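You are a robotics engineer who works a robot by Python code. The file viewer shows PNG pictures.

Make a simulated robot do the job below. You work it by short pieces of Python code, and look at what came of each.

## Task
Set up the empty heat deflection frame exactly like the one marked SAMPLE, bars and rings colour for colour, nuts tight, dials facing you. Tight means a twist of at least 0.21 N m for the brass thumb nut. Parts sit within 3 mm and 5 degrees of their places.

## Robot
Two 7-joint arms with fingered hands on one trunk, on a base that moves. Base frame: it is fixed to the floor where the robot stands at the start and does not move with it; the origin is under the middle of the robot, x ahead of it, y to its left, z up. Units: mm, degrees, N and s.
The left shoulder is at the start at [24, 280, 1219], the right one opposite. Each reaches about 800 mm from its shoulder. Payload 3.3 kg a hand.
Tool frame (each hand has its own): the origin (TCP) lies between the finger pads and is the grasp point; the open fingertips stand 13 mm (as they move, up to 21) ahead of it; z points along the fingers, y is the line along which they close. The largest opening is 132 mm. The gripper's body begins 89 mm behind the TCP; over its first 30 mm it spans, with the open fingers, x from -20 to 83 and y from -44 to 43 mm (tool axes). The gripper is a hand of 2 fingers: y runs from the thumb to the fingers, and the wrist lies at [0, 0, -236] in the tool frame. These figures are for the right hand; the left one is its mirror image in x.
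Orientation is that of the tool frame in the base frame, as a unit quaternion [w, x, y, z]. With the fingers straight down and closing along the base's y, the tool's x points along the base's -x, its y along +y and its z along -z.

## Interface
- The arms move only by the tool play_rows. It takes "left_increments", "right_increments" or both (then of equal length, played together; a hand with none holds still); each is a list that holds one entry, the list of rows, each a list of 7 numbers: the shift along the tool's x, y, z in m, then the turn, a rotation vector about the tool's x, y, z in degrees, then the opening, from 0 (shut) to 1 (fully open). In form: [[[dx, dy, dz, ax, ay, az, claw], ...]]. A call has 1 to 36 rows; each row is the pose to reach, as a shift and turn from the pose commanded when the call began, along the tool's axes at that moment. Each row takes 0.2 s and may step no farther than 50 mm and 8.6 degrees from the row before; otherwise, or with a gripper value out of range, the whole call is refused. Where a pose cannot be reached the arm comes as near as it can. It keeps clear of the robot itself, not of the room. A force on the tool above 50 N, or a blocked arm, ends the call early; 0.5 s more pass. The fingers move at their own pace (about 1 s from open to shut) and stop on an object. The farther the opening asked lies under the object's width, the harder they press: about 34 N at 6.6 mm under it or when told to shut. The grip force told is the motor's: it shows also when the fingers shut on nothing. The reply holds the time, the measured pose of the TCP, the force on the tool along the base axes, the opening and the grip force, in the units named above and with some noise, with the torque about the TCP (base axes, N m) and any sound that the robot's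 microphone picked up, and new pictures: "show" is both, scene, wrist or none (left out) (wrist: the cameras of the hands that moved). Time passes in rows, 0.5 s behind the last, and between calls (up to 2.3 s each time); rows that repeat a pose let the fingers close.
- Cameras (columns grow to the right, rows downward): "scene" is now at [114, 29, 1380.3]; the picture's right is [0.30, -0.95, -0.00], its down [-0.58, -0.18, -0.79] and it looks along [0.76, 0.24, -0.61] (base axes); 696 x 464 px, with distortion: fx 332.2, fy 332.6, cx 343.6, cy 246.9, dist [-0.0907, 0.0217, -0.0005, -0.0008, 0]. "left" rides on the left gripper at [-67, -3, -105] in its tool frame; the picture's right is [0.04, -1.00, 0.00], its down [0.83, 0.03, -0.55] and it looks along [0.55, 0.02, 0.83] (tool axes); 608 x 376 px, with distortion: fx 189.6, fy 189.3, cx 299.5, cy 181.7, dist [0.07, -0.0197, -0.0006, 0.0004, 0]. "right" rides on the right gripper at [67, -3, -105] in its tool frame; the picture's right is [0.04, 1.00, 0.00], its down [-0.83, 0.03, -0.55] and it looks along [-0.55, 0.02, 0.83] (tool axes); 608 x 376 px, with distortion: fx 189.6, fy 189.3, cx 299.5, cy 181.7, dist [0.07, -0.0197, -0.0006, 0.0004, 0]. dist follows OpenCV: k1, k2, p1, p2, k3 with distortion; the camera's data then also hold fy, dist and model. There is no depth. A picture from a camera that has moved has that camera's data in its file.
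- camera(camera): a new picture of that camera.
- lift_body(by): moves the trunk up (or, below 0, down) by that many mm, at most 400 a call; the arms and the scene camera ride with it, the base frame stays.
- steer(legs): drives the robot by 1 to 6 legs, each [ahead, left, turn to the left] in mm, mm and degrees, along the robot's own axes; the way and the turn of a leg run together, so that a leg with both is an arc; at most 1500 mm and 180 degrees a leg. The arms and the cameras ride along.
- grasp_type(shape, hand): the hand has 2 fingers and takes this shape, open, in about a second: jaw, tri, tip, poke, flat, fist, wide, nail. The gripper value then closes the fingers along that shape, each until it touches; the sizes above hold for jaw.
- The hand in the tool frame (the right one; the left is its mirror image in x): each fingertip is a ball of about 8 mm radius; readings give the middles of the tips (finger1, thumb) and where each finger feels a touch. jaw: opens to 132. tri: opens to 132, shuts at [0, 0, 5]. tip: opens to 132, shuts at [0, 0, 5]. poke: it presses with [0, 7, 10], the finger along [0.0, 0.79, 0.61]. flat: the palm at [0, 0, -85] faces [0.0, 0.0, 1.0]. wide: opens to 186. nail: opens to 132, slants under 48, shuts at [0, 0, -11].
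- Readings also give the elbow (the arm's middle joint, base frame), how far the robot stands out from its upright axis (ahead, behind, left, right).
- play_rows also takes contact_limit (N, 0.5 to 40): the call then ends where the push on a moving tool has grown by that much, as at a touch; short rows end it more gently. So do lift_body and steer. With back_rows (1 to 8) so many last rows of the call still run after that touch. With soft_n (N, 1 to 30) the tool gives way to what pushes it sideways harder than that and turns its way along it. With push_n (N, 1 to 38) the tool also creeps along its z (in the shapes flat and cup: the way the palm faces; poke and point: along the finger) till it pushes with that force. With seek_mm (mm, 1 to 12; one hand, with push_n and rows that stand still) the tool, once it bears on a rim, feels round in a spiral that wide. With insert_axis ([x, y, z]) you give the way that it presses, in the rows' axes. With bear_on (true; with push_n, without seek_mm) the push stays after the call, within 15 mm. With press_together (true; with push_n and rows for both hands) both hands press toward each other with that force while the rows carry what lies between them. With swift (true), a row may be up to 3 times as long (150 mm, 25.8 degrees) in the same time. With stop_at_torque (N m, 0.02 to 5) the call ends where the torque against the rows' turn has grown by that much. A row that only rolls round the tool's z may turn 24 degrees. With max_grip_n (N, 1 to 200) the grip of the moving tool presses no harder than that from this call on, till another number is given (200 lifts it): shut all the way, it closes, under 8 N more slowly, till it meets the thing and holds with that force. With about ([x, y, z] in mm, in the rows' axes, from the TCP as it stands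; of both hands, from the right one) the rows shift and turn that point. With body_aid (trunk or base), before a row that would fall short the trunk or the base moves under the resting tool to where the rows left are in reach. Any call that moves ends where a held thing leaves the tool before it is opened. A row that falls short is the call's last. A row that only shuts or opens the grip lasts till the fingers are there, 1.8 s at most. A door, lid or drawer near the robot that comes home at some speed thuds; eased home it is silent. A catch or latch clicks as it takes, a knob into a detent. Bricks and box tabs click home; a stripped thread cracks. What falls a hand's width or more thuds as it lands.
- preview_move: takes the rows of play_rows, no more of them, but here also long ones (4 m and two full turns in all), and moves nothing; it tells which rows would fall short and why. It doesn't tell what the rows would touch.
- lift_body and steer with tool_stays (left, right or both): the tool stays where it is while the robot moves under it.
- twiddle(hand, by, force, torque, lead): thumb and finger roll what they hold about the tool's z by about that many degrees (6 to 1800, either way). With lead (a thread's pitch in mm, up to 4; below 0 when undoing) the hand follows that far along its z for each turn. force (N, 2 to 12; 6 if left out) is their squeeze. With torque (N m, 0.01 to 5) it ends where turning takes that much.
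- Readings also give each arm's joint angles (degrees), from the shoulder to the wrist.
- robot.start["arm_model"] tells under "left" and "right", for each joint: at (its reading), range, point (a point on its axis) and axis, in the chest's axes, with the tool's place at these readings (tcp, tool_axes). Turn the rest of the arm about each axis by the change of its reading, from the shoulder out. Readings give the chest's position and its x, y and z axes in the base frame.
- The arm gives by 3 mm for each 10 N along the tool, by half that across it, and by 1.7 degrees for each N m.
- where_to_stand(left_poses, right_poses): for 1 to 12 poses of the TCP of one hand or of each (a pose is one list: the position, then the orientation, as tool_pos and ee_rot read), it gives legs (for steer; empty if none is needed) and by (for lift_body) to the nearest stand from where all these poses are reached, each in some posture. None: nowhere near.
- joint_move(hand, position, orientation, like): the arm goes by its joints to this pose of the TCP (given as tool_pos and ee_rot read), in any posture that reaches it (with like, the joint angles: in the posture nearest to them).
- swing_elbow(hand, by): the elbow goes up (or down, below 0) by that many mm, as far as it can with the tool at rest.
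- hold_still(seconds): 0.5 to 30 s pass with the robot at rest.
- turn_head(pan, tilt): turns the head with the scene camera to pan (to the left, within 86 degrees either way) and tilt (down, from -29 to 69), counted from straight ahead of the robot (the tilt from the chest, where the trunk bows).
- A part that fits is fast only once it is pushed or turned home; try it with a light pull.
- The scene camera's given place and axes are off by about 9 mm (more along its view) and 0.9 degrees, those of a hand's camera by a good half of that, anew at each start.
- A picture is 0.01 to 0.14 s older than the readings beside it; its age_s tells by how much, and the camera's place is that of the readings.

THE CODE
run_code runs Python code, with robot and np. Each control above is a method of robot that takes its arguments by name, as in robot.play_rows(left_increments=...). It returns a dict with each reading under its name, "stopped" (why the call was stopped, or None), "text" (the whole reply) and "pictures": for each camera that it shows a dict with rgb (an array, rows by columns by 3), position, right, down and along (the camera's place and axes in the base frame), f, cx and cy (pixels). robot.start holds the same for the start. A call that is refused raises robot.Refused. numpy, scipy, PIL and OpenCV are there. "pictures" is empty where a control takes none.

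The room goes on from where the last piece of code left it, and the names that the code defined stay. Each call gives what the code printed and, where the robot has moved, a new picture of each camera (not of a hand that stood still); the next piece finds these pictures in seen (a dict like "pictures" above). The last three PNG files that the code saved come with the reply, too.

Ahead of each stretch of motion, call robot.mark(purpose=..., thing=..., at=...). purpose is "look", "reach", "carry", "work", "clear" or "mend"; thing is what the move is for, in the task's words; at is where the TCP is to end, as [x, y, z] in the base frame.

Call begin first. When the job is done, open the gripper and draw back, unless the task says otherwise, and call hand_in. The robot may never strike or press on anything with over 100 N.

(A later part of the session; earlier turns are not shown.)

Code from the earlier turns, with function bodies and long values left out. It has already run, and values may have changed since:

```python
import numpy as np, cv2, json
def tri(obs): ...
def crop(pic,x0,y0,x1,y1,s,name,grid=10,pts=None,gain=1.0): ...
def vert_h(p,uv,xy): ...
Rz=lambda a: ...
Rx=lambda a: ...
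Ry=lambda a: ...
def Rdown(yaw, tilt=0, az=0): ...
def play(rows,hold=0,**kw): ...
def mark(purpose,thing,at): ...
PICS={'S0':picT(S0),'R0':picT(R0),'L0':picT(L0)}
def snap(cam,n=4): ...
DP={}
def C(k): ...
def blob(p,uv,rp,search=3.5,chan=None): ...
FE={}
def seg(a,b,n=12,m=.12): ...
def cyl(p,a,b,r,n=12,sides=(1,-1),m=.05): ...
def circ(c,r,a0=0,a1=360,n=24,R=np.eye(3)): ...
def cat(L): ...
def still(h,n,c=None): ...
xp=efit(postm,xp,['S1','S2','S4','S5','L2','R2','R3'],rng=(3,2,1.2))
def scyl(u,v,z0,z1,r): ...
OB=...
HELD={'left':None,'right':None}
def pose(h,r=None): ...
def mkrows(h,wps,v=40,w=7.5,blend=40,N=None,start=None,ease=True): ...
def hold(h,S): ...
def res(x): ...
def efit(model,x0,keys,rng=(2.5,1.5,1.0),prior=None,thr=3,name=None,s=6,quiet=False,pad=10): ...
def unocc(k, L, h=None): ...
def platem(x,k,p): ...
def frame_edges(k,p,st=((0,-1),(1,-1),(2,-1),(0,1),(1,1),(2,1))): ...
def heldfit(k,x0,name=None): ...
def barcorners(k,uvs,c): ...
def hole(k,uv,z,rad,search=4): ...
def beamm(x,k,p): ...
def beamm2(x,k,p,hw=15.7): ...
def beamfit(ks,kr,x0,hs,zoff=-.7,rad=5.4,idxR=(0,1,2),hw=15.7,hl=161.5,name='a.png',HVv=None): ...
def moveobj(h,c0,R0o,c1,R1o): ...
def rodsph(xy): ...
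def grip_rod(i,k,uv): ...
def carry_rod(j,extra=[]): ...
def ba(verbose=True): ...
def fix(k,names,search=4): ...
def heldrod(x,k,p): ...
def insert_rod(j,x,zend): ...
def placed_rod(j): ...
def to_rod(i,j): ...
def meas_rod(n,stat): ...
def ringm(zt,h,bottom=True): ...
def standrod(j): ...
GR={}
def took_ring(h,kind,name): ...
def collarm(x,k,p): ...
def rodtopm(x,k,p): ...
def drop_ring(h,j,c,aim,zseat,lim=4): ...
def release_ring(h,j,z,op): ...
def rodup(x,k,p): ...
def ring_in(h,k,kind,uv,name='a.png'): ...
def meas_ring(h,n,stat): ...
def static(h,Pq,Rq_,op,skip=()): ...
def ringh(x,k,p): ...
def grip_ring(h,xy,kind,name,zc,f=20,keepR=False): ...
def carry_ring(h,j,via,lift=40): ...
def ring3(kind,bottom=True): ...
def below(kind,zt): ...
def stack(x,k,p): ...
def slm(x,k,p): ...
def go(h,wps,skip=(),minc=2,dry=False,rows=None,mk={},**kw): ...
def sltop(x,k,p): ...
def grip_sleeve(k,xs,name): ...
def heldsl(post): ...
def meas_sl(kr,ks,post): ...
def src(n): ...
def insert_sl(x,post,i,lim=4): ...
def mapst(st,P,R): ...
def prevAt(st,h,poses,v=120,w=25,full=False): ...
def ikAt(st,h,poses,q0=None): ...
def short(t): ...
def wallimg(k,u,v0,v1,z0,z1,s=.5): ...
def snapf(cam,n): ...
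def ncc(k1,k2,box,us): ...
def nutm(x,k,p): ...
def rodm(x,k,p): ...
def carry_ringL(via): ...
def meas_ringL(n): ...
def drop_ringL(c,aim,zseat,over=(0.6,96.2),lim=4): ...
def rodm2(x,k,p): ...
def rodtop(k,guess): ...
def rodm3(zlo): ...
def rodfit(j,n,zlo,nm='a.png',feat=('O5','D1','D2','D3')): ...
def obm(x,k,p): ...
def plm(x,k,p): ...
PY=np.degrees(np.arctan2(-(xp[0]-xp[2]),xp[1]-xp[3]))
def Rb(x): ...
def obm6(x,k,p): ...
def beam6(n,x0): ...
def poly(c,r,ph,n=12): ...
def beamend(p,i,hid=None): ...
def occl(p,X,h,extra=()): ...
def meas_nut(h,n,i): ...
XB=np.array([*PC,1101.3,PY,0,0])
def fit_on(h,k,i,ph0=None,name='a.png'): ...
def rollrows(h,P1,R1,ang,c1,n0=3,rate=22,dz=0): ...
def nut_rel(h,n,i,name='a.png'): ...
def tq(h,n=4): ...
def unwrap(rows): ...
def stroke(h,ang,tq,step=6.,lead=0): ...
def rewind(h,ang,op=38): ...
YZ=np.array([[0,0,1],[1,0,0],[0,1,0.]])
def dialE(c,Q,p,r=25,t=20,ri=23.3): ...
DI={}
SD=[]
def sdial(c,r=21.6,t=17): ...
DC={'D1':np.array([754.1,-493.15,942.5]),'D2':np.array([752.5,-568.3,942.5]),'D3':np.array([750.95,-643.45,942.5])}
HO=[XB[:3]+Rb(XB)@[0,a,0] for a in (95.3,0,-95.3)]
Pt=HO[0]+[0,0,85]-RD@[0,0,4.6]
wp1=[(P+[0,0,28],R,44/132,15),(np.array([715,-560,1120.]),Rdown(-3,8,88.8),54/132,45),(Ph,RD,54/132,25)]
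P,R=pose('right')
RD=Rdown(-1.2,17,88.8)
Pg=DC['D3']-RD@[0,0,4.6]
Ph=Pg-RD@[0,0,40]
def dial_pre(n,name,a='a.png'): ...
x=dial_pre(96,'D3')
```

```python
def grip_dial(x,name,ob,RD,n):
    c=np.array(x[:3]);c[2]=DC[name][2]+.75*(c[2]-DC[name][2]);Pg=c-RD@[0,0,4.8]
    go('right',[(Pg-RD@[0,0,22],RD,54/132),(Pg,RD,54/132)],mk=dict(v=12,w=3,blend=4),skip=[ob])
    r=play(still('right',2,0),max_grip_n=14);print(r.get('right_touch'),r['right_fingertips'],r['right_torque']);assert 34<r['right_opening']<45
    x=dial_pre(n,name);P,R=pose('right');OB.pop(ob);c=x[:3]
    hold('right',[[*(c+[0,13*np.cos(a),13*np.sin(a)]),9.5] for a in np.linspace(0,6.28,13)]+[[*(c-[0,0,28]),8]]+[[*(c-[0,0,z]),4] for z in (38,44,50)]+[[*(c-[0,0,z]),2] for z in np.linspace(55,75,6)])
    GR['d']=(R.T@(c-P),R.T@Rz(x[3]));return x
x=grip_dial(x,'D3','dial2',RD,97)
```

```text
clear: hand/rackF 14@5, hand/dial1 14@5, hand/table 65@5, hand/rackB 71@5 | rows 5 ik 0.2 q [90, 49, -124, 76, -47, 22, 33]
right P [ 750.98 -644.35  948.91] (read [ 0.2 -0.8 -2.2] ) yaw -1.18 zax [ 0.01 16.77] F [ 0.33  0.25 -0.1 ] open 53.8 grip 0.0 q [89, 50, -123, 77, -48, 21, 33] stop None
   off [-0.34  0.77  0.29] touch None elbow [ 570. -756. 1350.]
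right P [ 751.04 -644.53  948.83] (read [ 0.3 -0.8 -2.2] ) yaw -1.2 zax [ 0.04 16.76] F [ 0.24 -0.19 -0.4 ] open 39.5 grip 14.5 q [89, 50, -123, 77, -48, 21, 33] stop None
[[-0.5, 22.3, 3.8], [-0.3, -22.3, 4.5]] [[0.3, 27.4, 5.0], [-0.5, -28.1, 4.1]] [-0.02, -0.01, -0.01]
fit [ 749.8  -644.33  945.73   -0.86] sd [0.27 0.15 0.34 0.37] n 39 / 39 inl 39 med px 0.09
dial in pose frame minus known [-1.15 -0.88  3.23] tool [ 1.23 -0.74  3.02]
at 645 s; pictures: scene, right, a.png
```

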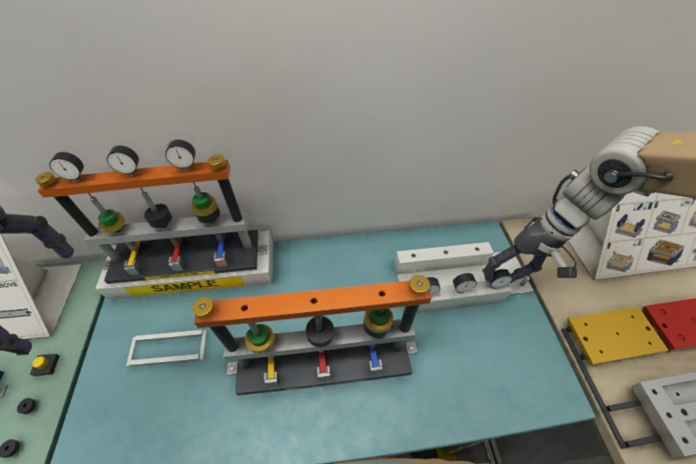

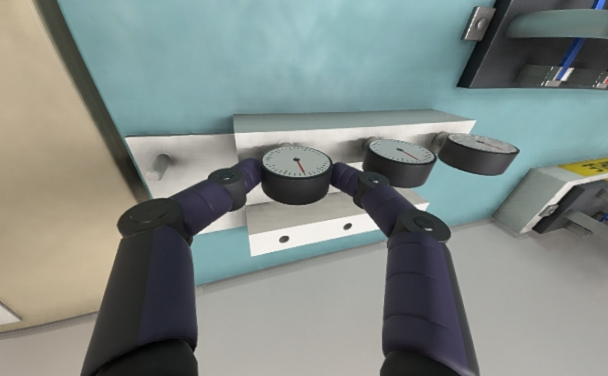

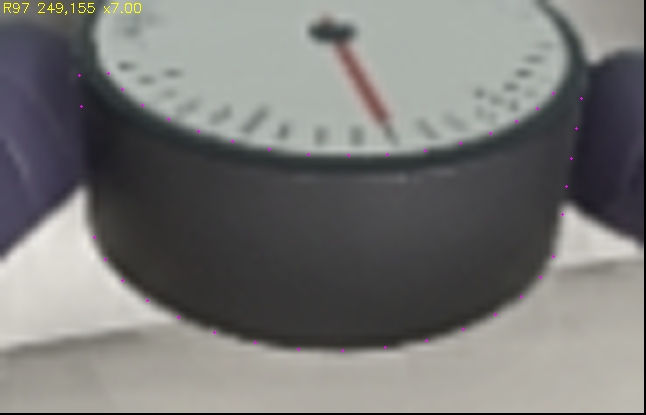

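```python
def dial_pre(n,name,a='a.png'):
    k='R%d'%n;PICS[k]=snap('right');P,R=pose('right');p=C(k);m0={}
    def m(x,k,p):
        X,T=cat(dialE(x[:3],Rz(x[3]),p,21.95,17.3,20.3))
        if k not in m0:m0[k]=~occl(p,X,'right')
        return [(X[m0[k]],T[m0[k]])]
    x=efit(m,[*DC[name],-1.2],[k],rng=(4,2.5,1.2),prior=[3,3,1.5,3],name=a,s=7);print('dial in pose frame minus known',x[:3]-DC[name],'tool',R.T@(x[:3]-P));return x
x=dial_pre(97,'D3');P,R=pose('right');GR['d']=(R.T@(x[:3]-P),R.T@Rz(x[3]))
def carry_dial(j,via):
    P,R=pose('right');Rh=Rz(PY)@GR['d'][1].T;Ph=HO[j]+[0,0,88]-Rh@GR['d'][0];mark('carry','dial',Ph-[0,0,53])
    wp=[(P+[0,0,50],R,0,9),(P+[0,0,110],R,0,30)]+[(np.array(v,float),Rh,0,45) for v in via]+[(Ph+[3,-30,16],Rh,0,35),(Ph,Rh,0,12)]
    r=go('right',wp,mk=dict(blend=25),skip=[('held','rackF'),('held','table')],hold=2);print(r.get('right_mean force'));return r
r=carry_dial(0,[(715,-500,1205),(680,-330,1215)])
PICS['R98']=snap('right');PICS['S98']=snap('scene');PICS['L98']=snap('left')
crop(PICS['R98'],230,90,370,230,8,'a.png');crop(PICS['S98'],205,245,275,325,12,'b.png');crop(PICS['L98'],270,220,350,340,8,'c.png')
```

```text
fit [ 750.7  -643.89  944.23   -0.87] sd [0.25 0.13 0.31 0.35] n 39 / 39 inl 39 med px 0.07
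dial in pose frame minus known [-0.25 -0.44  1.73] tool [ 0.33 -0.74  4.58]
clear: held/orange 13@25, hand/rackF 17@1, hand/dial1 19@1, held/NUT1 21@16 | rows 25 ik 0.2 q [117, -12, -97, 81, -63, 26, 103]
right P [ 672.26 -176.71 1195.26] (read [ 0.7 -1.  -0.8] ) yaw -1.9 zax [ 0.35 17.14] F [ 0.72 -0.7  -1.1 ] open 38.5 grip 13.3 q [118, -10, -97, 84, -62, 25, 105] stop None
   off [ 1.02 -0.25  1.36] touch [[-0.4, 22.2, 4.2], [-0.3, -20.9, 4.7]] elbow [ 615. -474. 1495.]
[0.2, -0.09, -0.71]
at 651 s; pictures: scene, right, a.png, b.png, c.png
```

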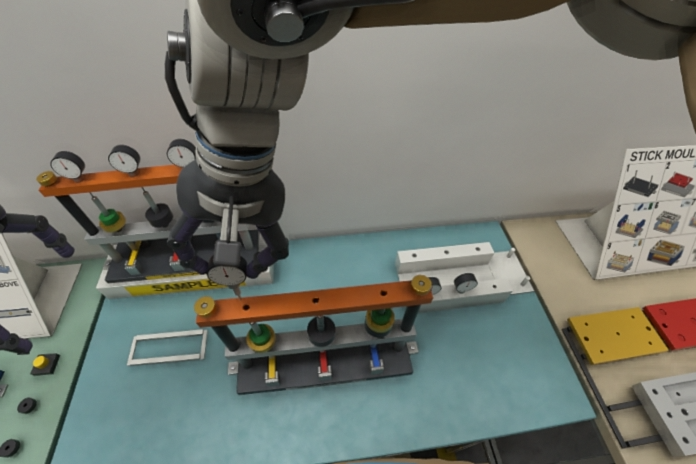

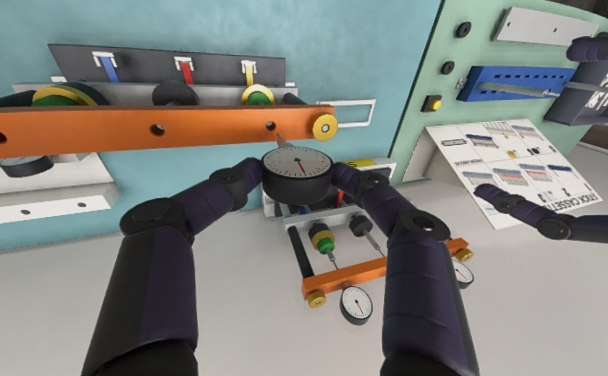

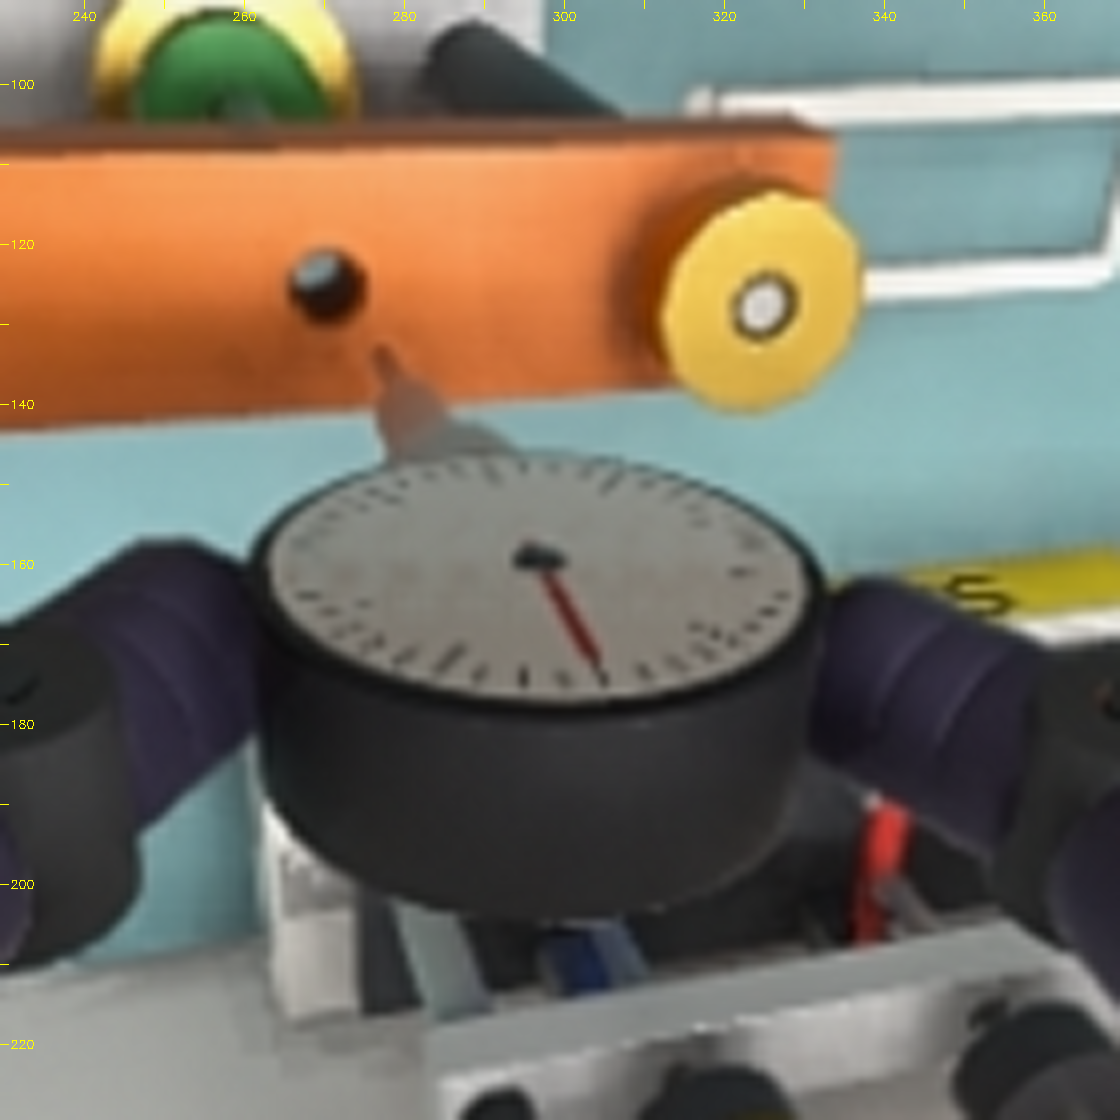

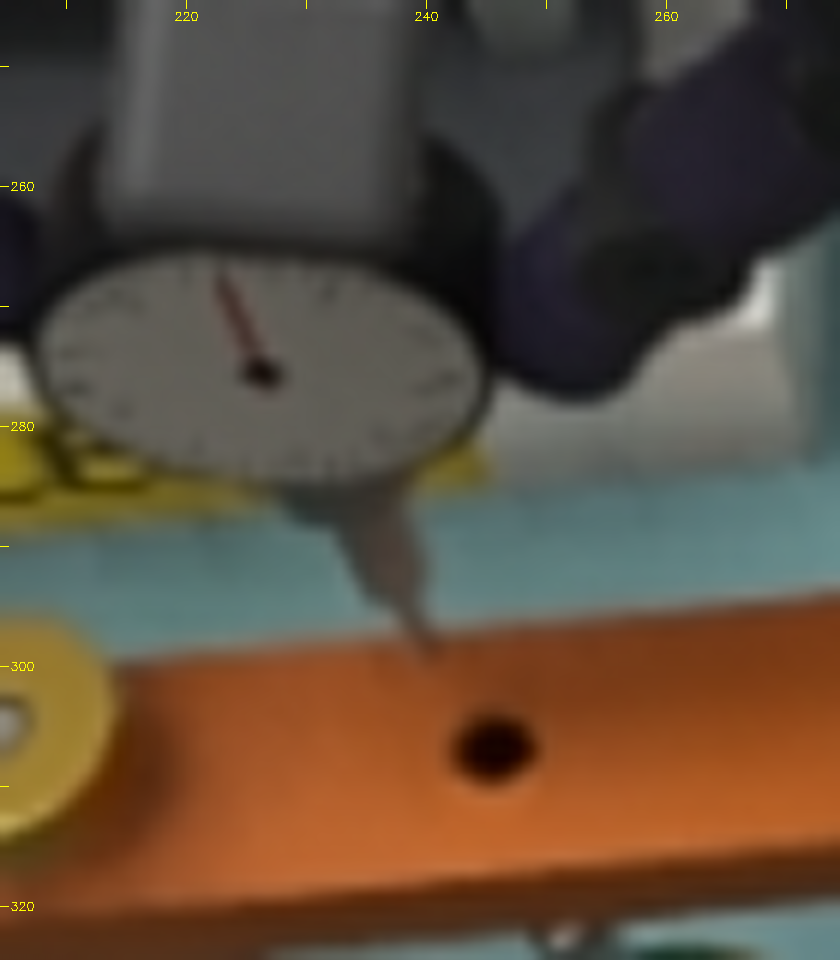

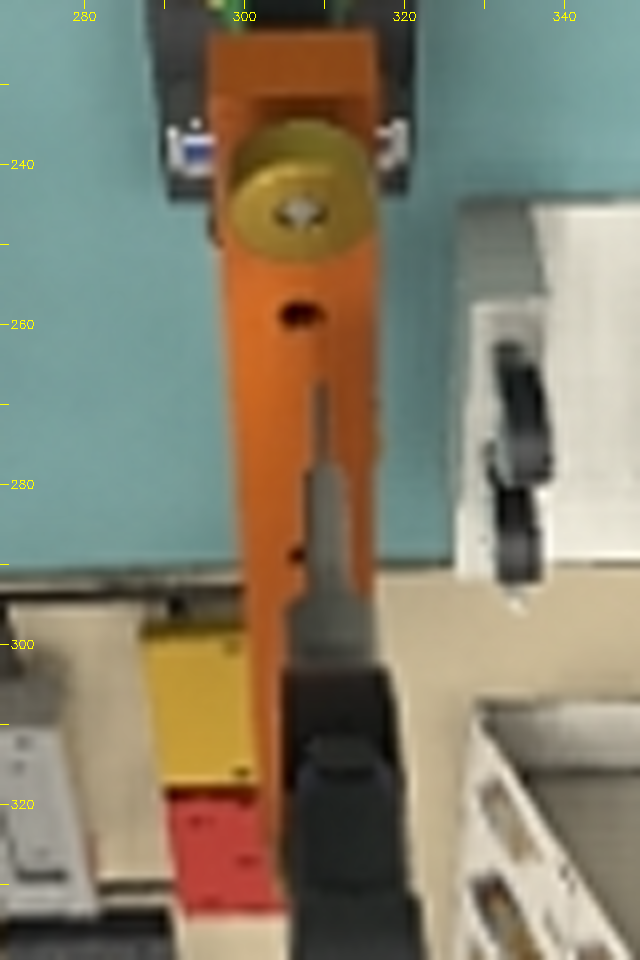

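```python
def beamall(p):
    c=XB[:3];Q=Rb(XB);hw,hl,T=16.25,162.76,15.2;f=lambda a,b,z=0:c+Q@[a,b,z];cam=Q.T@(p['position']-c)
    L=[seg(f(a,-hl+32),f(a,hl-32),40,.0) for a in (hw,-hw)]
    if abs(cam[0])>hw+25:a=hw*np.sign(cam[0]);L+=[seg(f(a,hl,-T),f(a,-hl,-T),30,.03)]
    if cam[1]>hl+25:L+=[seg(f(-hw,hl,-T),f(hw,hl,-T),8),seg(f(-hw,hl),f(hw,hl),8)]
    L+=[circ(h_-[0,0,.6],4.6,n=10) for h_ in HO]
    for i in (0,1):
        n=np.r_[xp[2*i:2*i+2],1116];az=np.degrees(np.arctan2(*(p['position']-n)[1::-1]));L+=[circ(n,13.7,az+90,az+270,12)]
    return L
def camfix(k,extra=(),name=None):
    DP.pop(k,None);m0={};p=C(k)
    def m(x,k,p):
        X,T=cat(beamall(p))
        if k not in m0:m0[k]=~occl(p,X,'right',extra)&(((X-p['position'])@p['along'])>30)
        return [(X[m0[k]]-x,T[m0[k]])]
    x=efit(m,[0,0,0],[k],rng=(3.5,2,1.2),prior=[.5]*3 if k[0]=='S' else [1.5]*3,name=name,s=3,quiet=False);DP[k]=np.r_[x,0,0,0]
DG=[57,77,3.9,1.4,7.8]
def RD6(x):return Rz(x[3])@Rx(x[4])@Ry(x[5])
def dialfit(n,j,x0,free=False,cams='RSL',name='a.png',zmin=0):
    keys=[c+str(n) for c in cams];c0=np.array(x0[:3]);body=[[*c0,23.5]]+[[*(c0-[0,0,z]),9 if z<36 else 5] for z in range(25,80,5)]+[[*(HO[i]+[0,0,z]),r_] for i in PLACED for z,r_ in ((35,24),(6,9))]
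    for k in keys:camfix(k,body)
    m0={}
    def m(x,k,p):
        c=np.array(x[:3]);Q=RD6(x);g=list(x[6:]) if free else DG;f=lambda z:c-Q[:,2]*z;cam=Q.T@(p['position']-c);az=np.degrees(np.arctan2(cam[1],cam[0]))
        if k[0]=='L':B=cyl(p,f(25),f(34),g[4],4)+[seg(c+Q@[s_*8.65,20,-8],c+Q@[s_*8.65,10,-19],4) for s_ in (1,-1)];nb=0
        else:
            M=Q@YZ;B=dialE(c,Q,p,21.95,17.3,20.3) if k[0]=='R' else [];ph=np.degrees(np.arctan2(cam[2],cam[1]))
            B+=[circ(c-Q[:,0]*8.95,20.3,0,360,30,M)] if k[0]=='S' else [circ(c-Q[:,0]*8.95,20.3,ph+85,ph+110,3,M),circ(c-Q[:,0]*8.95,20.3,ph-110,ph-85,3,M)]
        Sg=cyl(p,f(37 if k[0]=='L' else 47),f(g[0]-1),g[2],8)+cyl(p,f(g[0]+(2 if k[0]=='L' else 8)),f(g[1]-1),g[3],6)+([circ(f(g[1]),g[3],az-30,az+30,3,Q),circ(f(g[0]),g[2],az-70,az-40,2,Q),circ(f(g[0]),g[2],az+40,az+70,2,Q)] if free else [])
        X,T=cat(B+Sg)
        if k not in m0:m0[k]=~occl(p,X,'right',[[*(HO[i]+[0,0,z]),r_] for i in PLACED for z,r_ in ((35,23),(6,9))])&(X[:,2]>XB[2]+1.5)
        return [(X[m0[k]],T[m0[k]])]
    x=efit(m,list(x0[:6])+(DG if free else []),keys,rng=(3.5,2,1.2),prior=[3,3,3,2,2,3]+([3,3,.5,.5,1] if free else []),name=name,s=6);Q=RD6(x)
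    for z in (35,DG[0],DG[1]):print(z,'minus hole',x[:3]-Q[:,2]*z-HO[j])
    print('yaw minus frame',x[3]-PY);return x
PLACED=[]
P,R=pose('right');xd=dialfit(98,0,[*(P+R@GR['d'][0]),PY,0,0],free=True)
```

```text
fit [ 0.69 -0.06  0.58] sd [0.1  0.16 0.36] n 117 / 155 inl 105 med px 0.28
fit [0.45 0.53 0.3 ] sd [0.19 0.17 0.35] n 161 / 162 inl 159 med px 0.19
fit [-0.    2.83 -1.51] sd [0.13 0.9  0.7 ] n 92 / 92 inl 86 med px 0.16
fit [ 673.32 -175.53 1190.84   -1.81    1.96   -0.33   55.14   85.29    3.81    1.29    7.7 ] sd [0.14 0.1  0.25 0.3  0.13 0.16 0.53 0.5  0.07 0.14 0.22] n 191 / 196 inl 168 med px 0.15
35 minus hole [ 2.67  1.48 54.57]
57 minus hole [ 2.81  2.23 32.58]
77 minus hole [ 2.95  2.91 12.59]
yaw minus frame -0.6120523584222981
at 651 s; pictures: a.png
```

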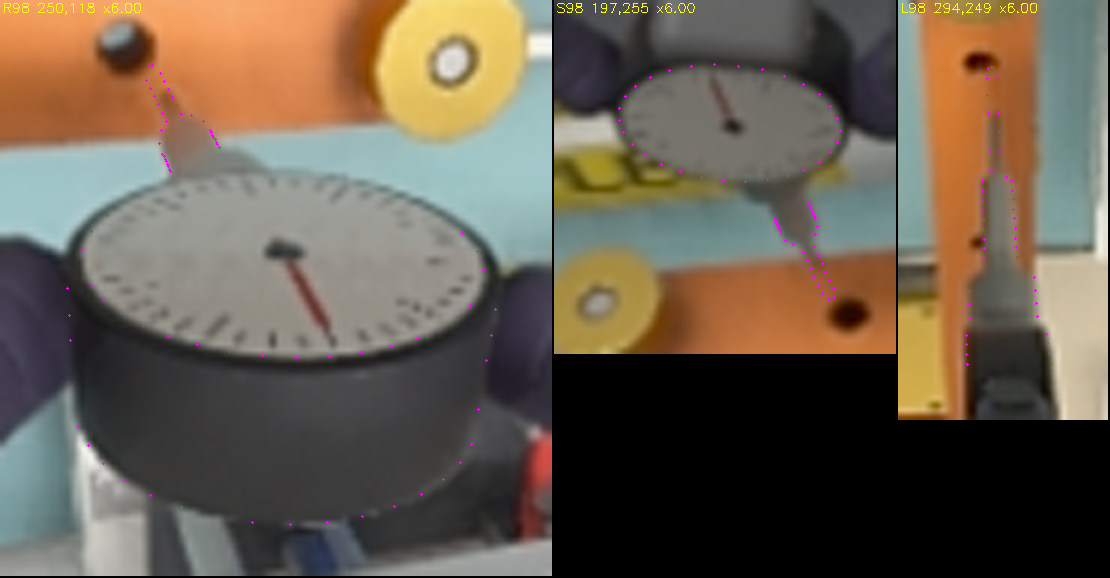

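```python
print(tri([(C('L98'),(309.5,266.8)),(C('R98'),(276.7,132.8)),(C('S98'),(240.5,298.3))]))
for uv in ((309.5,266.8),(310,277.5),(310.5,294.5),(311.5,303)):print(xd[2]-vert_h(C('L98'),np.array(uv),xd[:2]+[0.3,1.5])[2])
DG=[55,73,3.85,1.35,7.7]
xd=dialfit(98,0,xd[:6])
```

```text
(array([ 674.14, -172.91, 1117.19]), [[0.1, 0.2], [0.2, 1.2], [0.0, 1.1]])
74.75503980618669
57.72317728744042
33.916102108824816
23.24641760836289
fit [ 0.72 -0.11  0.5 ] sd [0.1  0.15 0.36] n 118 / 156 inl 106 med px 0.28
fit [0.45 0.53 0.3 ] sd [0.19 0.17 0.35] n 161 / 162 inl 159 med px 0.19
fit [-0.01  2.76 -1.55] sd [0.13 0.89 0.69] n 89 / 89 inl 82 med px 0.17
fit [ 673.25 -175.63 1190.94   -1.87    2.09   -0.4 ] sd [0.15 0.1  0.26 0.29 0.14 0.19] n 175 / 175 inl 162 med px 0.16
35 minus hole [ 2.65  1.46 54.66]
55 minus hole [ 2.82  2.19 34.67]
73 minus hole [ 2.97  2.84 16.69]
yaw minus frame -0.6709848135832199
at 651 s; pictures: a.png
```

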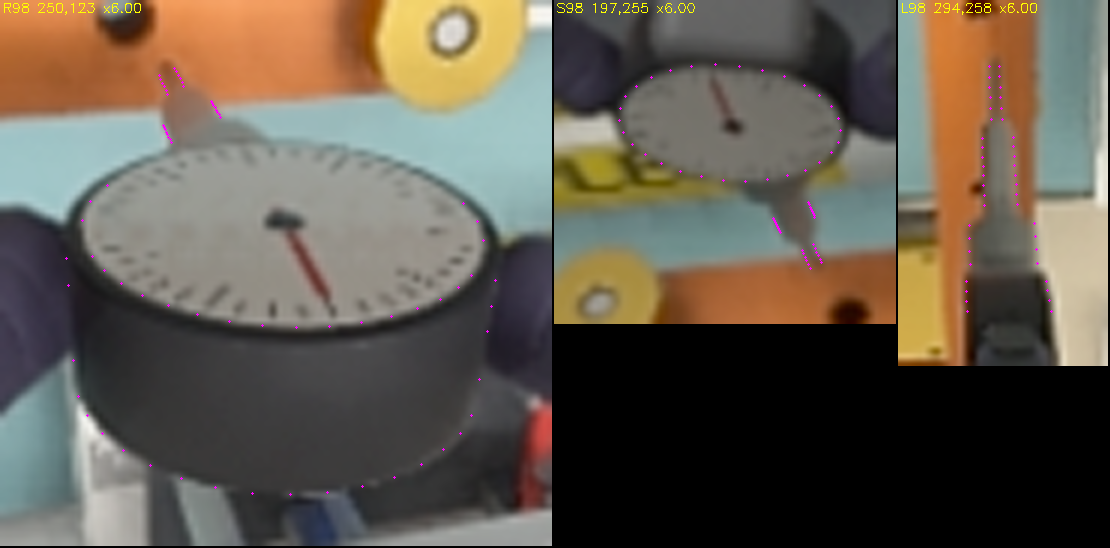

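```python
DG=[56,74.5,3.85,1.35,7.7]
def dial_down1(xd,j,n):
    P1,R1=moveobj('right',xd[:3],RD6(xd),HO[j]+[0,0,80],Rz(PY))
    r=go('right',[(P1,R1,0,4),(P1-[0,0,19],R1,0,5)],mk=dict(w=1,blend=2),skip=[('held','orange')],contact_limit=2.5)
    for c in ('right','scene','left'):PICS[c[0].upper()+str(n)]=snap(c)
    return dialfit(n,j,[*(HO[j]+[0,0,61+pose('right')[0][2]-(P1[2]-19)]),PY,0,0])
xd=dial_down1(xd,0,99)
```

```text
clear: held/R0 28@8, held/NUT0 36@1, held/SL0 43@8, held/post0 45@8 | rows 8 ik 0.2 q [115, -13, -100, 81, -61, 24, 103]
right P [ 671.42 -177.68 1166.29] (read [-2.  -1.4 -1.7] ) yaw -1.26 zax [-0.49 14.76] F [-0.44  0.09  0.4 ] open 38.5 grip 14.3 q [115, -12, -99, 82, -62, 24, 104] stop None
   off [ 1.48 -0.93 -0.38] touch [[-0.1, 22.4, 4.7], [0.8, -21.3, 5.2]] elbow [ 616. -463. 1482.]
fit [-0.77  0.49  0.5 ] sd [0.09 0.16 0.27] n 99 / 143 inl 87 med px 0.17
fit [0.49 0.39 0.13] sd [0.19 0.18 0.36] n 147 / 148 inl 145 med px 0.19
fit [ 0.01  2.33 -1.79] sd [0.17 0.96 0.77] n 62 / 62 inl 57 med px 0.23
fit [ 671.07 -176.12 1161.48   -0.94   -0.37    0.32] sd [0.15 0.09 0.25 0.31 0.19 0.21] n 133 / 141 inl 123 med px 0.19
35 minus hole [-0.02 -0.52 25.18]
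56 minus hole [-0.14 -0.65  4.18]
74.5 minus hole [ -0.24  -0.77 -14.31]
yaw minus frame 0.25255182554041944
at 653 s; pictures: scene, right, a.png
```

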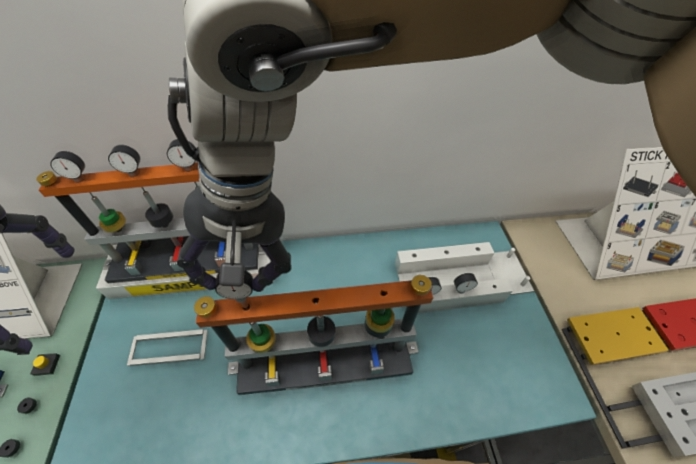

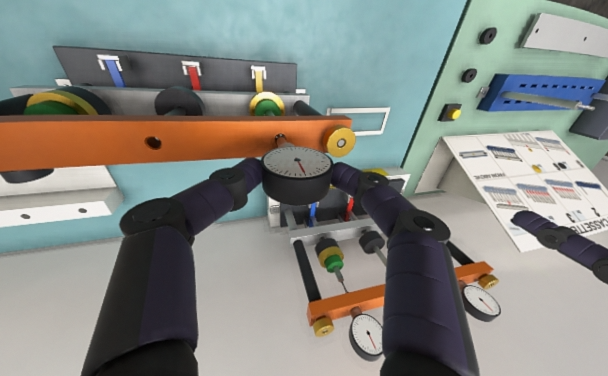

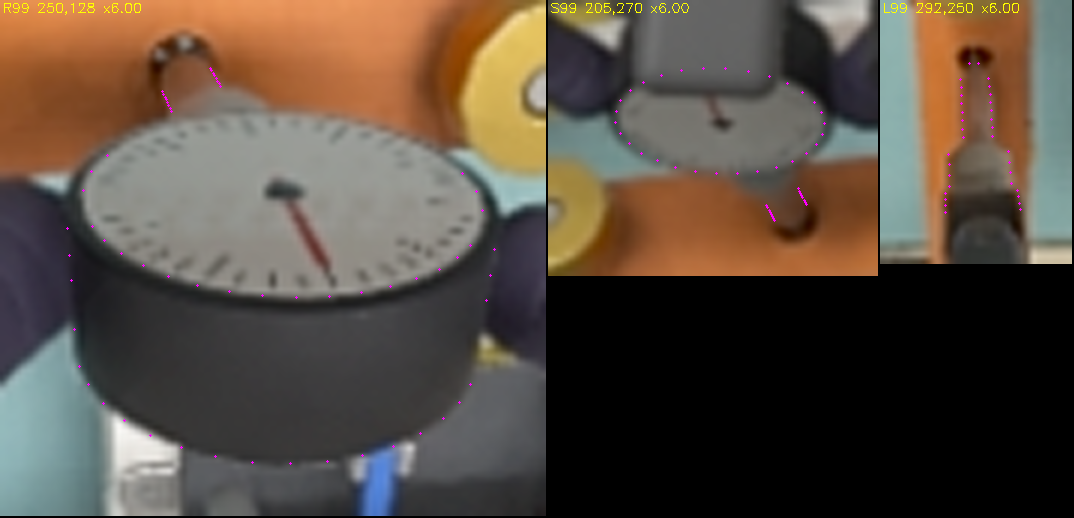

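```python
def dial_down2(xd,j,n,lim=4):
    P,R=pose('right');Q=RD6(xd);e=xd[:3]-Q[:,2]*56-HO[j];h0=xd[2]-HO[j][2];d=np.r_[-e[:2],0]
    r=go('right',[(P+d+[0,0,57-h0],R,0,2),(P+d+[0,0,51-h0],R,0,2.2),(P+d+[0,0,39-h0],R,0,4),(P+d+[0,0,32-h0],R,0,2)],mk=dict(w=1,blend=1),skip=[('held','orange'),('held','R%d'%j)],contact_limit=lim)
    for c in ('right','scene','left'):PICS[c[0].upper()+str(n)]=snap(c)
    h=h0+pose('right')[0][2]-P[2];print('centre over beam',h);return dialfit(n,j,[*(HO[j]+[0,0,h]),PY,0,0])
xd=dial_down2(xd,0,100)
```

```text
clear: hand/orange 17@13, hand/NUT0 19@13, held/NUT0 21@13, hand/post0 24@13 | rows 13 ik 0.2 q [111, -13, -102, 81, -60, 21, 102]
right P [ 670.33 -176.58 1138.31] (read [-1.  -2.1 -1.4] ) yaw -1.33 zax [-0.49 14.66] F [-0.15 -1.16 -1.1 ] open 38.7 grip 14.1 q [111, -13, -101, 83, -61, 20, 104] stop None
   off [-1.22  0.45  0.21] touch [[0.4, 22.9, 3.7], [-0.1, -21.3, 5.0]] elbow [ 622. -459. 1464.]
centre over beam 32.21024314625265
fit [ 0.54  0.1  -0.52] sd [0.09 0.17 0.24] n 83 / 134 inl 73 med px 0.26
fit [0.54 0.3  0.26] sd [0.19 0.17 0.36] n 135 / 137 inl 132 med px 0.18
fit [ 0.37  2.11 -1.77] sd [0.24 0.97 0.79] n 45 / 46 inl 39 med px 0.19
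fit [ 671.15 -175.51 1132.63   -1.19    0.07    0.69] sd [0.16 0.09 0.24 0.28 2.   0.28] n 79 / 87 inl 76 med px 0.12
35 minus hole [-0.16  0.36 -3.67]
56 minus hole [ -0.41   0.39 -24.67]
74.5 minus hole [ -0.63   0.41 -43.17]
yaw minus frame 0.006448065983935436
at 656 s; pictures: scene, right, a.png
```

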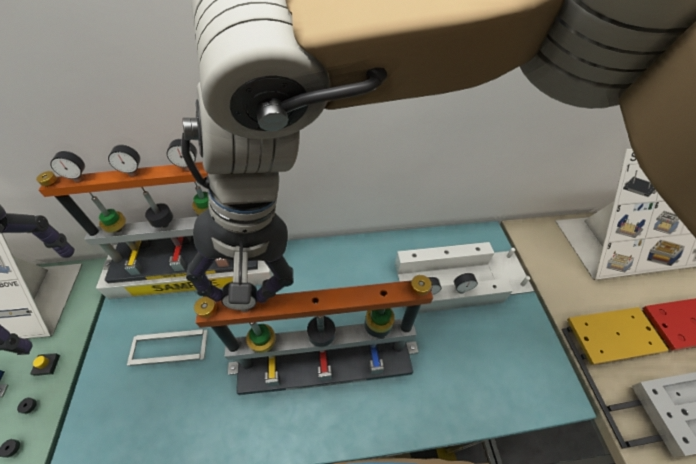

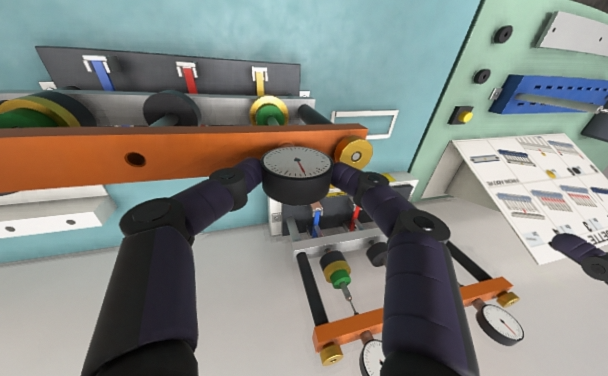

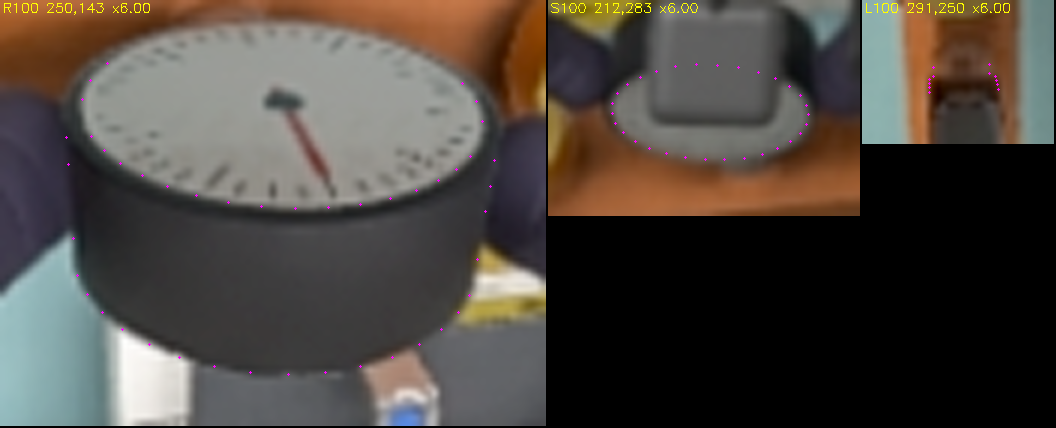

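```python
P,R=pose('right')
r=go('right',[(P+[0,0,-4.5],R,0,1.2)],mk=dict(w=1,blend=1),skip=[('held','orange'),('held','R0')],contact_limit=2.5)
for c in ('right','scene','left'):PICS[c[0].upper()+'101']=snap(c)
xd=dialfit(101,0,[*(HO[0]+[0,0,30.5]),PY,0,0])
# the sample's beam height
def sbm(x,k,p):
    c=np.array(x[:3]);Q=Rz(x[3]);hw,hl,T=16.25,162.76,15.2;f=lambda a,b,z=0:c+Q@[a,b,z]
    L=[seg(f(-hw,-hl),f(-hw,hl if k[0]=='S' else -40),20,.03),seg(f(-hw,-hl,-T),f(-hw,hl if k[0]=='S' else -40,-T),20,.03),seg(f(-hw,-hl),f(-hw,-hl,-T),4)]
    return L
fix('L84',['D1']) if False else None
xsb=efit(sbm,[921,14.4,1150,-1.39],['S52','S50','L84','L76','R52'],rng=(3,2,1.2),name='b.png',s=4)
```

```text
clear: hand/orange 13@5, hand/NUT0 15@5, held/NUT0 19@5, hand/post0 21@5 | rows 5 ik 0.1 q [111, -14, -102, 81, -60, 21, 102]
right P [ 672.13 -178.07 1137.24] (read [-2.6 -1.2 -0.5] ) yaw -1.23 zax [-0.49 14.83] F [0.23 0.45 1.5 ] open 38.3 grip 14.5 q [111, -13, -101, 83, -61, 20, 104] stop stopped in row 3 (right hand): the force on the tool changed by as much as was asked; the commanded pose now lies on the row's line, as far along as the tool got
   off [ 1.8  -1.49  3.43] touch [[-0.2, 21.4, 4.9], [-0.6, -21.7, 5.3]] elbow [ 622. -458. 1460.]
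fit [-1.03  0.82  0.19] sd [0.09 0.15 0.23] n 81 / 135 inl 74 med px 0.25
fit [0.54 0.31 0.08] sd [0.2  0.18 0.37] n 136 / 138 inl 134 med px 0.19
fit [ 0.24  2.12 -1.75] sd [0.22 0.99 0.82] n 55 / 55 inl 46 med px 0.22
fit [ 671.25 -176.08 1132.58   -0.85    0.11    0.84] sd [0.16 0.1  0.24 0.29 2.   0.28] n 78 / 85 inl 75 med px 0.1
35 minus hole [-0.15 -0.18 -3.72]
56 minus hole [ -0.46  -0.14 -24.71]
74.5 minus hole [ -0.73  -0.1  -43.21]
yaw minus frame 0.34856140184424456
fit [ 916.42   14.39 1154.44   -1.21] sd [0.37 0.39 0.24 0.08] n 163 / 220 inl 155 med px 0.21
at 657 s; pictures: scene, a.png, b.png
```

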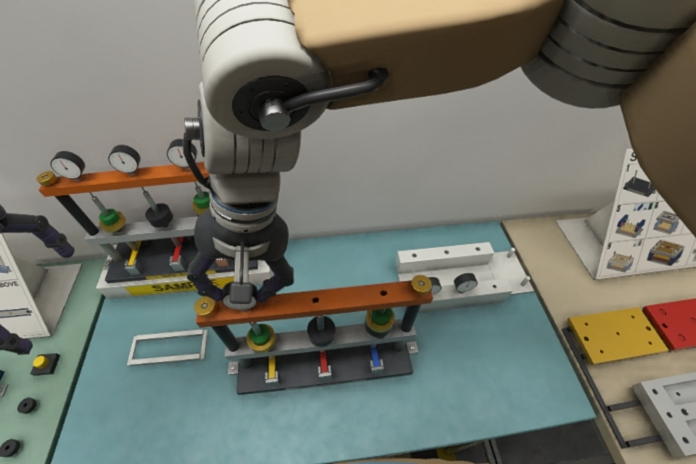

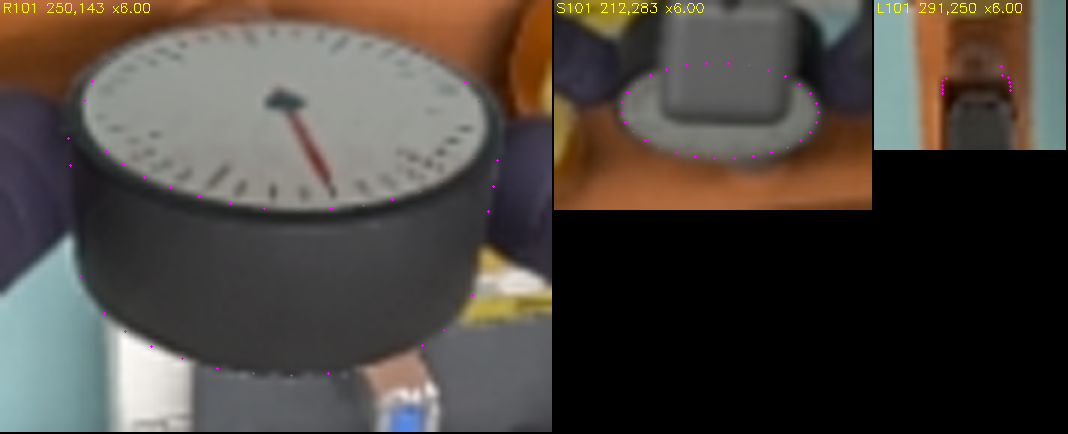

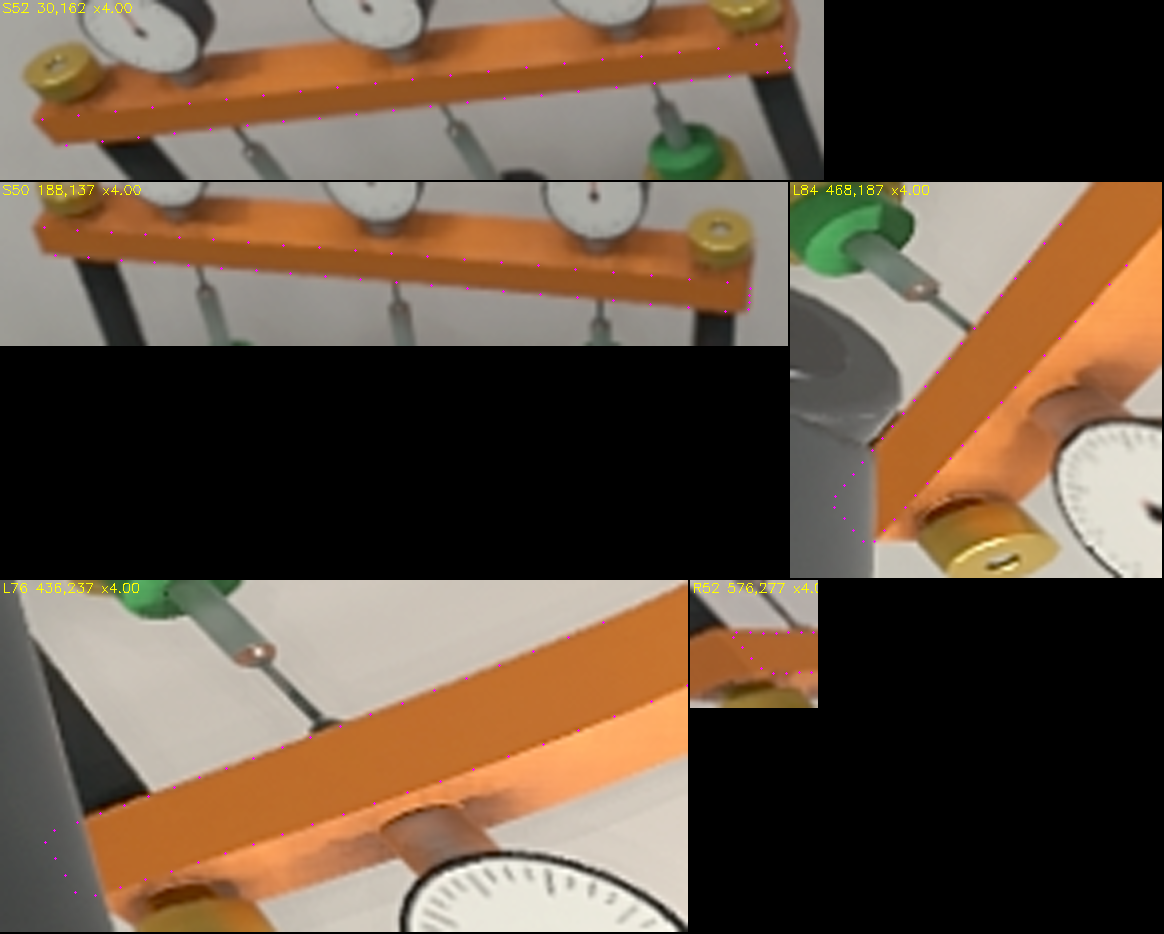

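```python
for k in ('L76','L77'):
    DP.pop(k,None)
DP['L76']=np.r_[-0.74,0.83,-0.61,0,0,0];DP['L77']=np.r_[-.45,.62,-.58,0,0,0];DP['L84']=np.r_[0,1.2,-.8,0,0,0]
def frm(lo,hi):
    def m(x,k,p):
        c=np.array([x[0],14.4,0]);Q=Rz(x[1]);f=lambda a,b,z:c+Q@[a,b,z];a,b=rngs.get(k,(-160,160))
        L=[seg(f(-16.25,a,x[2]),f(-16.25,b,x[2]),14,.03),seg(f(-16.25,a,x[2]-15.2),f(-16.25,b,x[2]-15.2),14,.03)]
        L+=[seg(f(-15.7,a,x[3]),f(-15.7,b,x[3]),14,.03),seg(f(-15.7,a,x[3]-x[4]),f(-15.7,b,x[3]-x[4]),14,.03)]
        return L
    return m
rngs={'L84':(-130,-20),'L76':(-130,-70),'L77':(-130,-80),'R52':(-160,-110),'R48':(-50,160),'R47':(-50,160),'R98':(-160,-20),'R99':(-160,-60),'L52':(-160,20),'R51':(0,1)}
x=efit(frm(0,0),[919,-1.3,1152,1020,19.6],['S52','S50','L84','L76','R48','R47','R98','L52','S1'],rng=(3,2,1.2),name='b.png',s=3)
```

```text
fit [ 918.73   -1.2  1152.91 1021.68   19.85] sd [0.29 0.06 0.16 0.35 0.24] n 476 / 504 inl 385 med px 0.29
at 657 s; pictures: b.png
```

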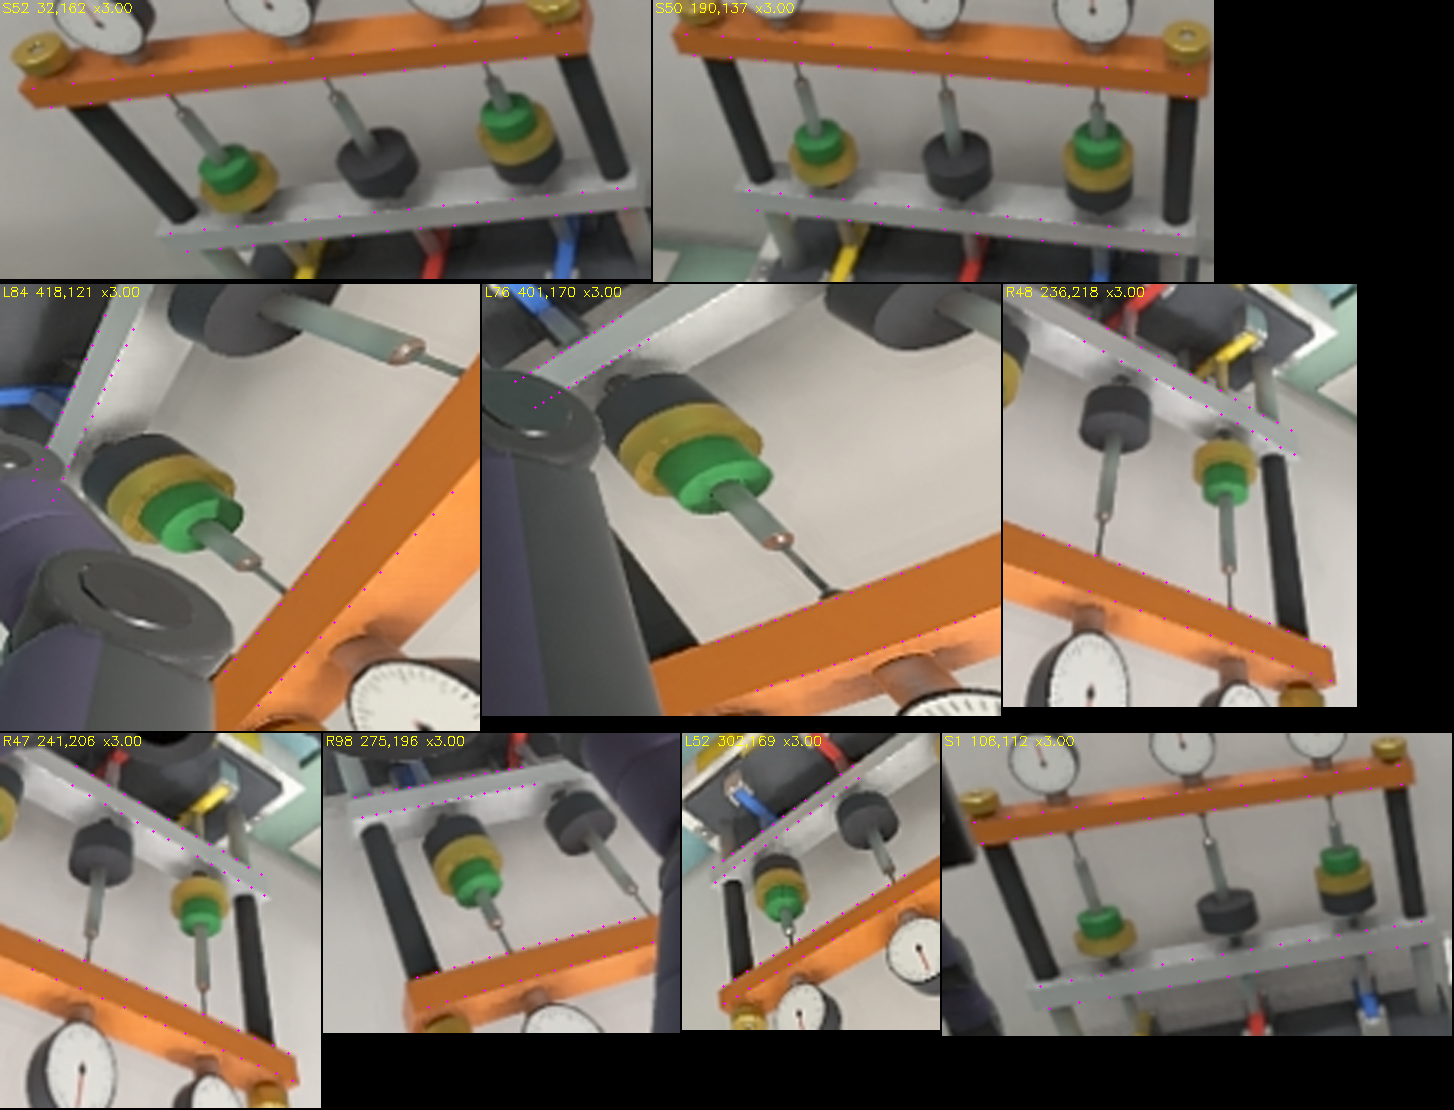

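```python
def release_dial(j,nxt,RD,n,via):
    P,R=pose('right');mark('clear','dial',P-R@[0,0,48])
    r=play(still('right',2,54/132));HELD['right']=None;OB['DL%d'%j]=sdial(HO[j]+[0,0,31.3],22,17.3);PLACED.append(j)
    P,R=pose('right');Pg=DC[nxt]+[0,0,1.5]-RD@[0,0,4.8];Ph=Pg-RD@[0,0,40];mark('reach','dial',Pg)
    wp=[(P-R@[0,0,20],R,56/132,12),(P-R@[0,0,48],R,56/132,25)]+[(np.array(v,float),None,56/132,45) for v in via]+[(Ph,RD,56/132,25)]
    r=go('right',wp,mk=dict(blend=20),hold=1);return dial_pre(n,nxt)
RD=Rdown(-1.2,8,88.8)
x=release_dial(0,'D2',RD,102,[(700,-350,1180),(740,-530,1110)])
PICS['S102']=snap('scene');PICS['L102']=snap('left');crop(PICS['S102'],195,260,290,360,10,'b.png')
```

```text
right P [ 671.51 -176.14 1138.11] (read [-2.4 -2.7 -1.1] ) yaw -1.32 zax [-0.58 14.82] F [-0.62 -0.15  0.2 ] open 54.4 grip 0.0 q [111, -13, -101, 83, -61, 20, 104] stop None
clear: hand/DL0 4@1, hand/orange 17@1, hand/NUT0 20@1, hand/post0 23@1 | rows 18 ik 0.2 q [98, 40, -123, 90, -55, 11, 52]
right P [ 755.12 -574.47  988.22] (read [-2.2 -0.8 -2.8] ) yaw -1.06 zax [0.45 8.21] F [-0.16  0.76  0.3 ] open 55.4 grip 0.2 q [97, 41, -121, 92, -57, 9, 52] stop None
   off [ 2.75  0.06 -0.14] touch None elbow [ 598. -727. 1380.]
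fit [ 754.74 -567.11  942.44   -0.88] sd [0.28 0.13 0.53 0.36] n 42 / 42 inl 42 med px 0.08
dial in pose frame minus known [ 2.24  1.19 -0.06] tool [ 0.75  0.71 46.36]
at 663 s; pictures: scene, right, a.png, b.png
```

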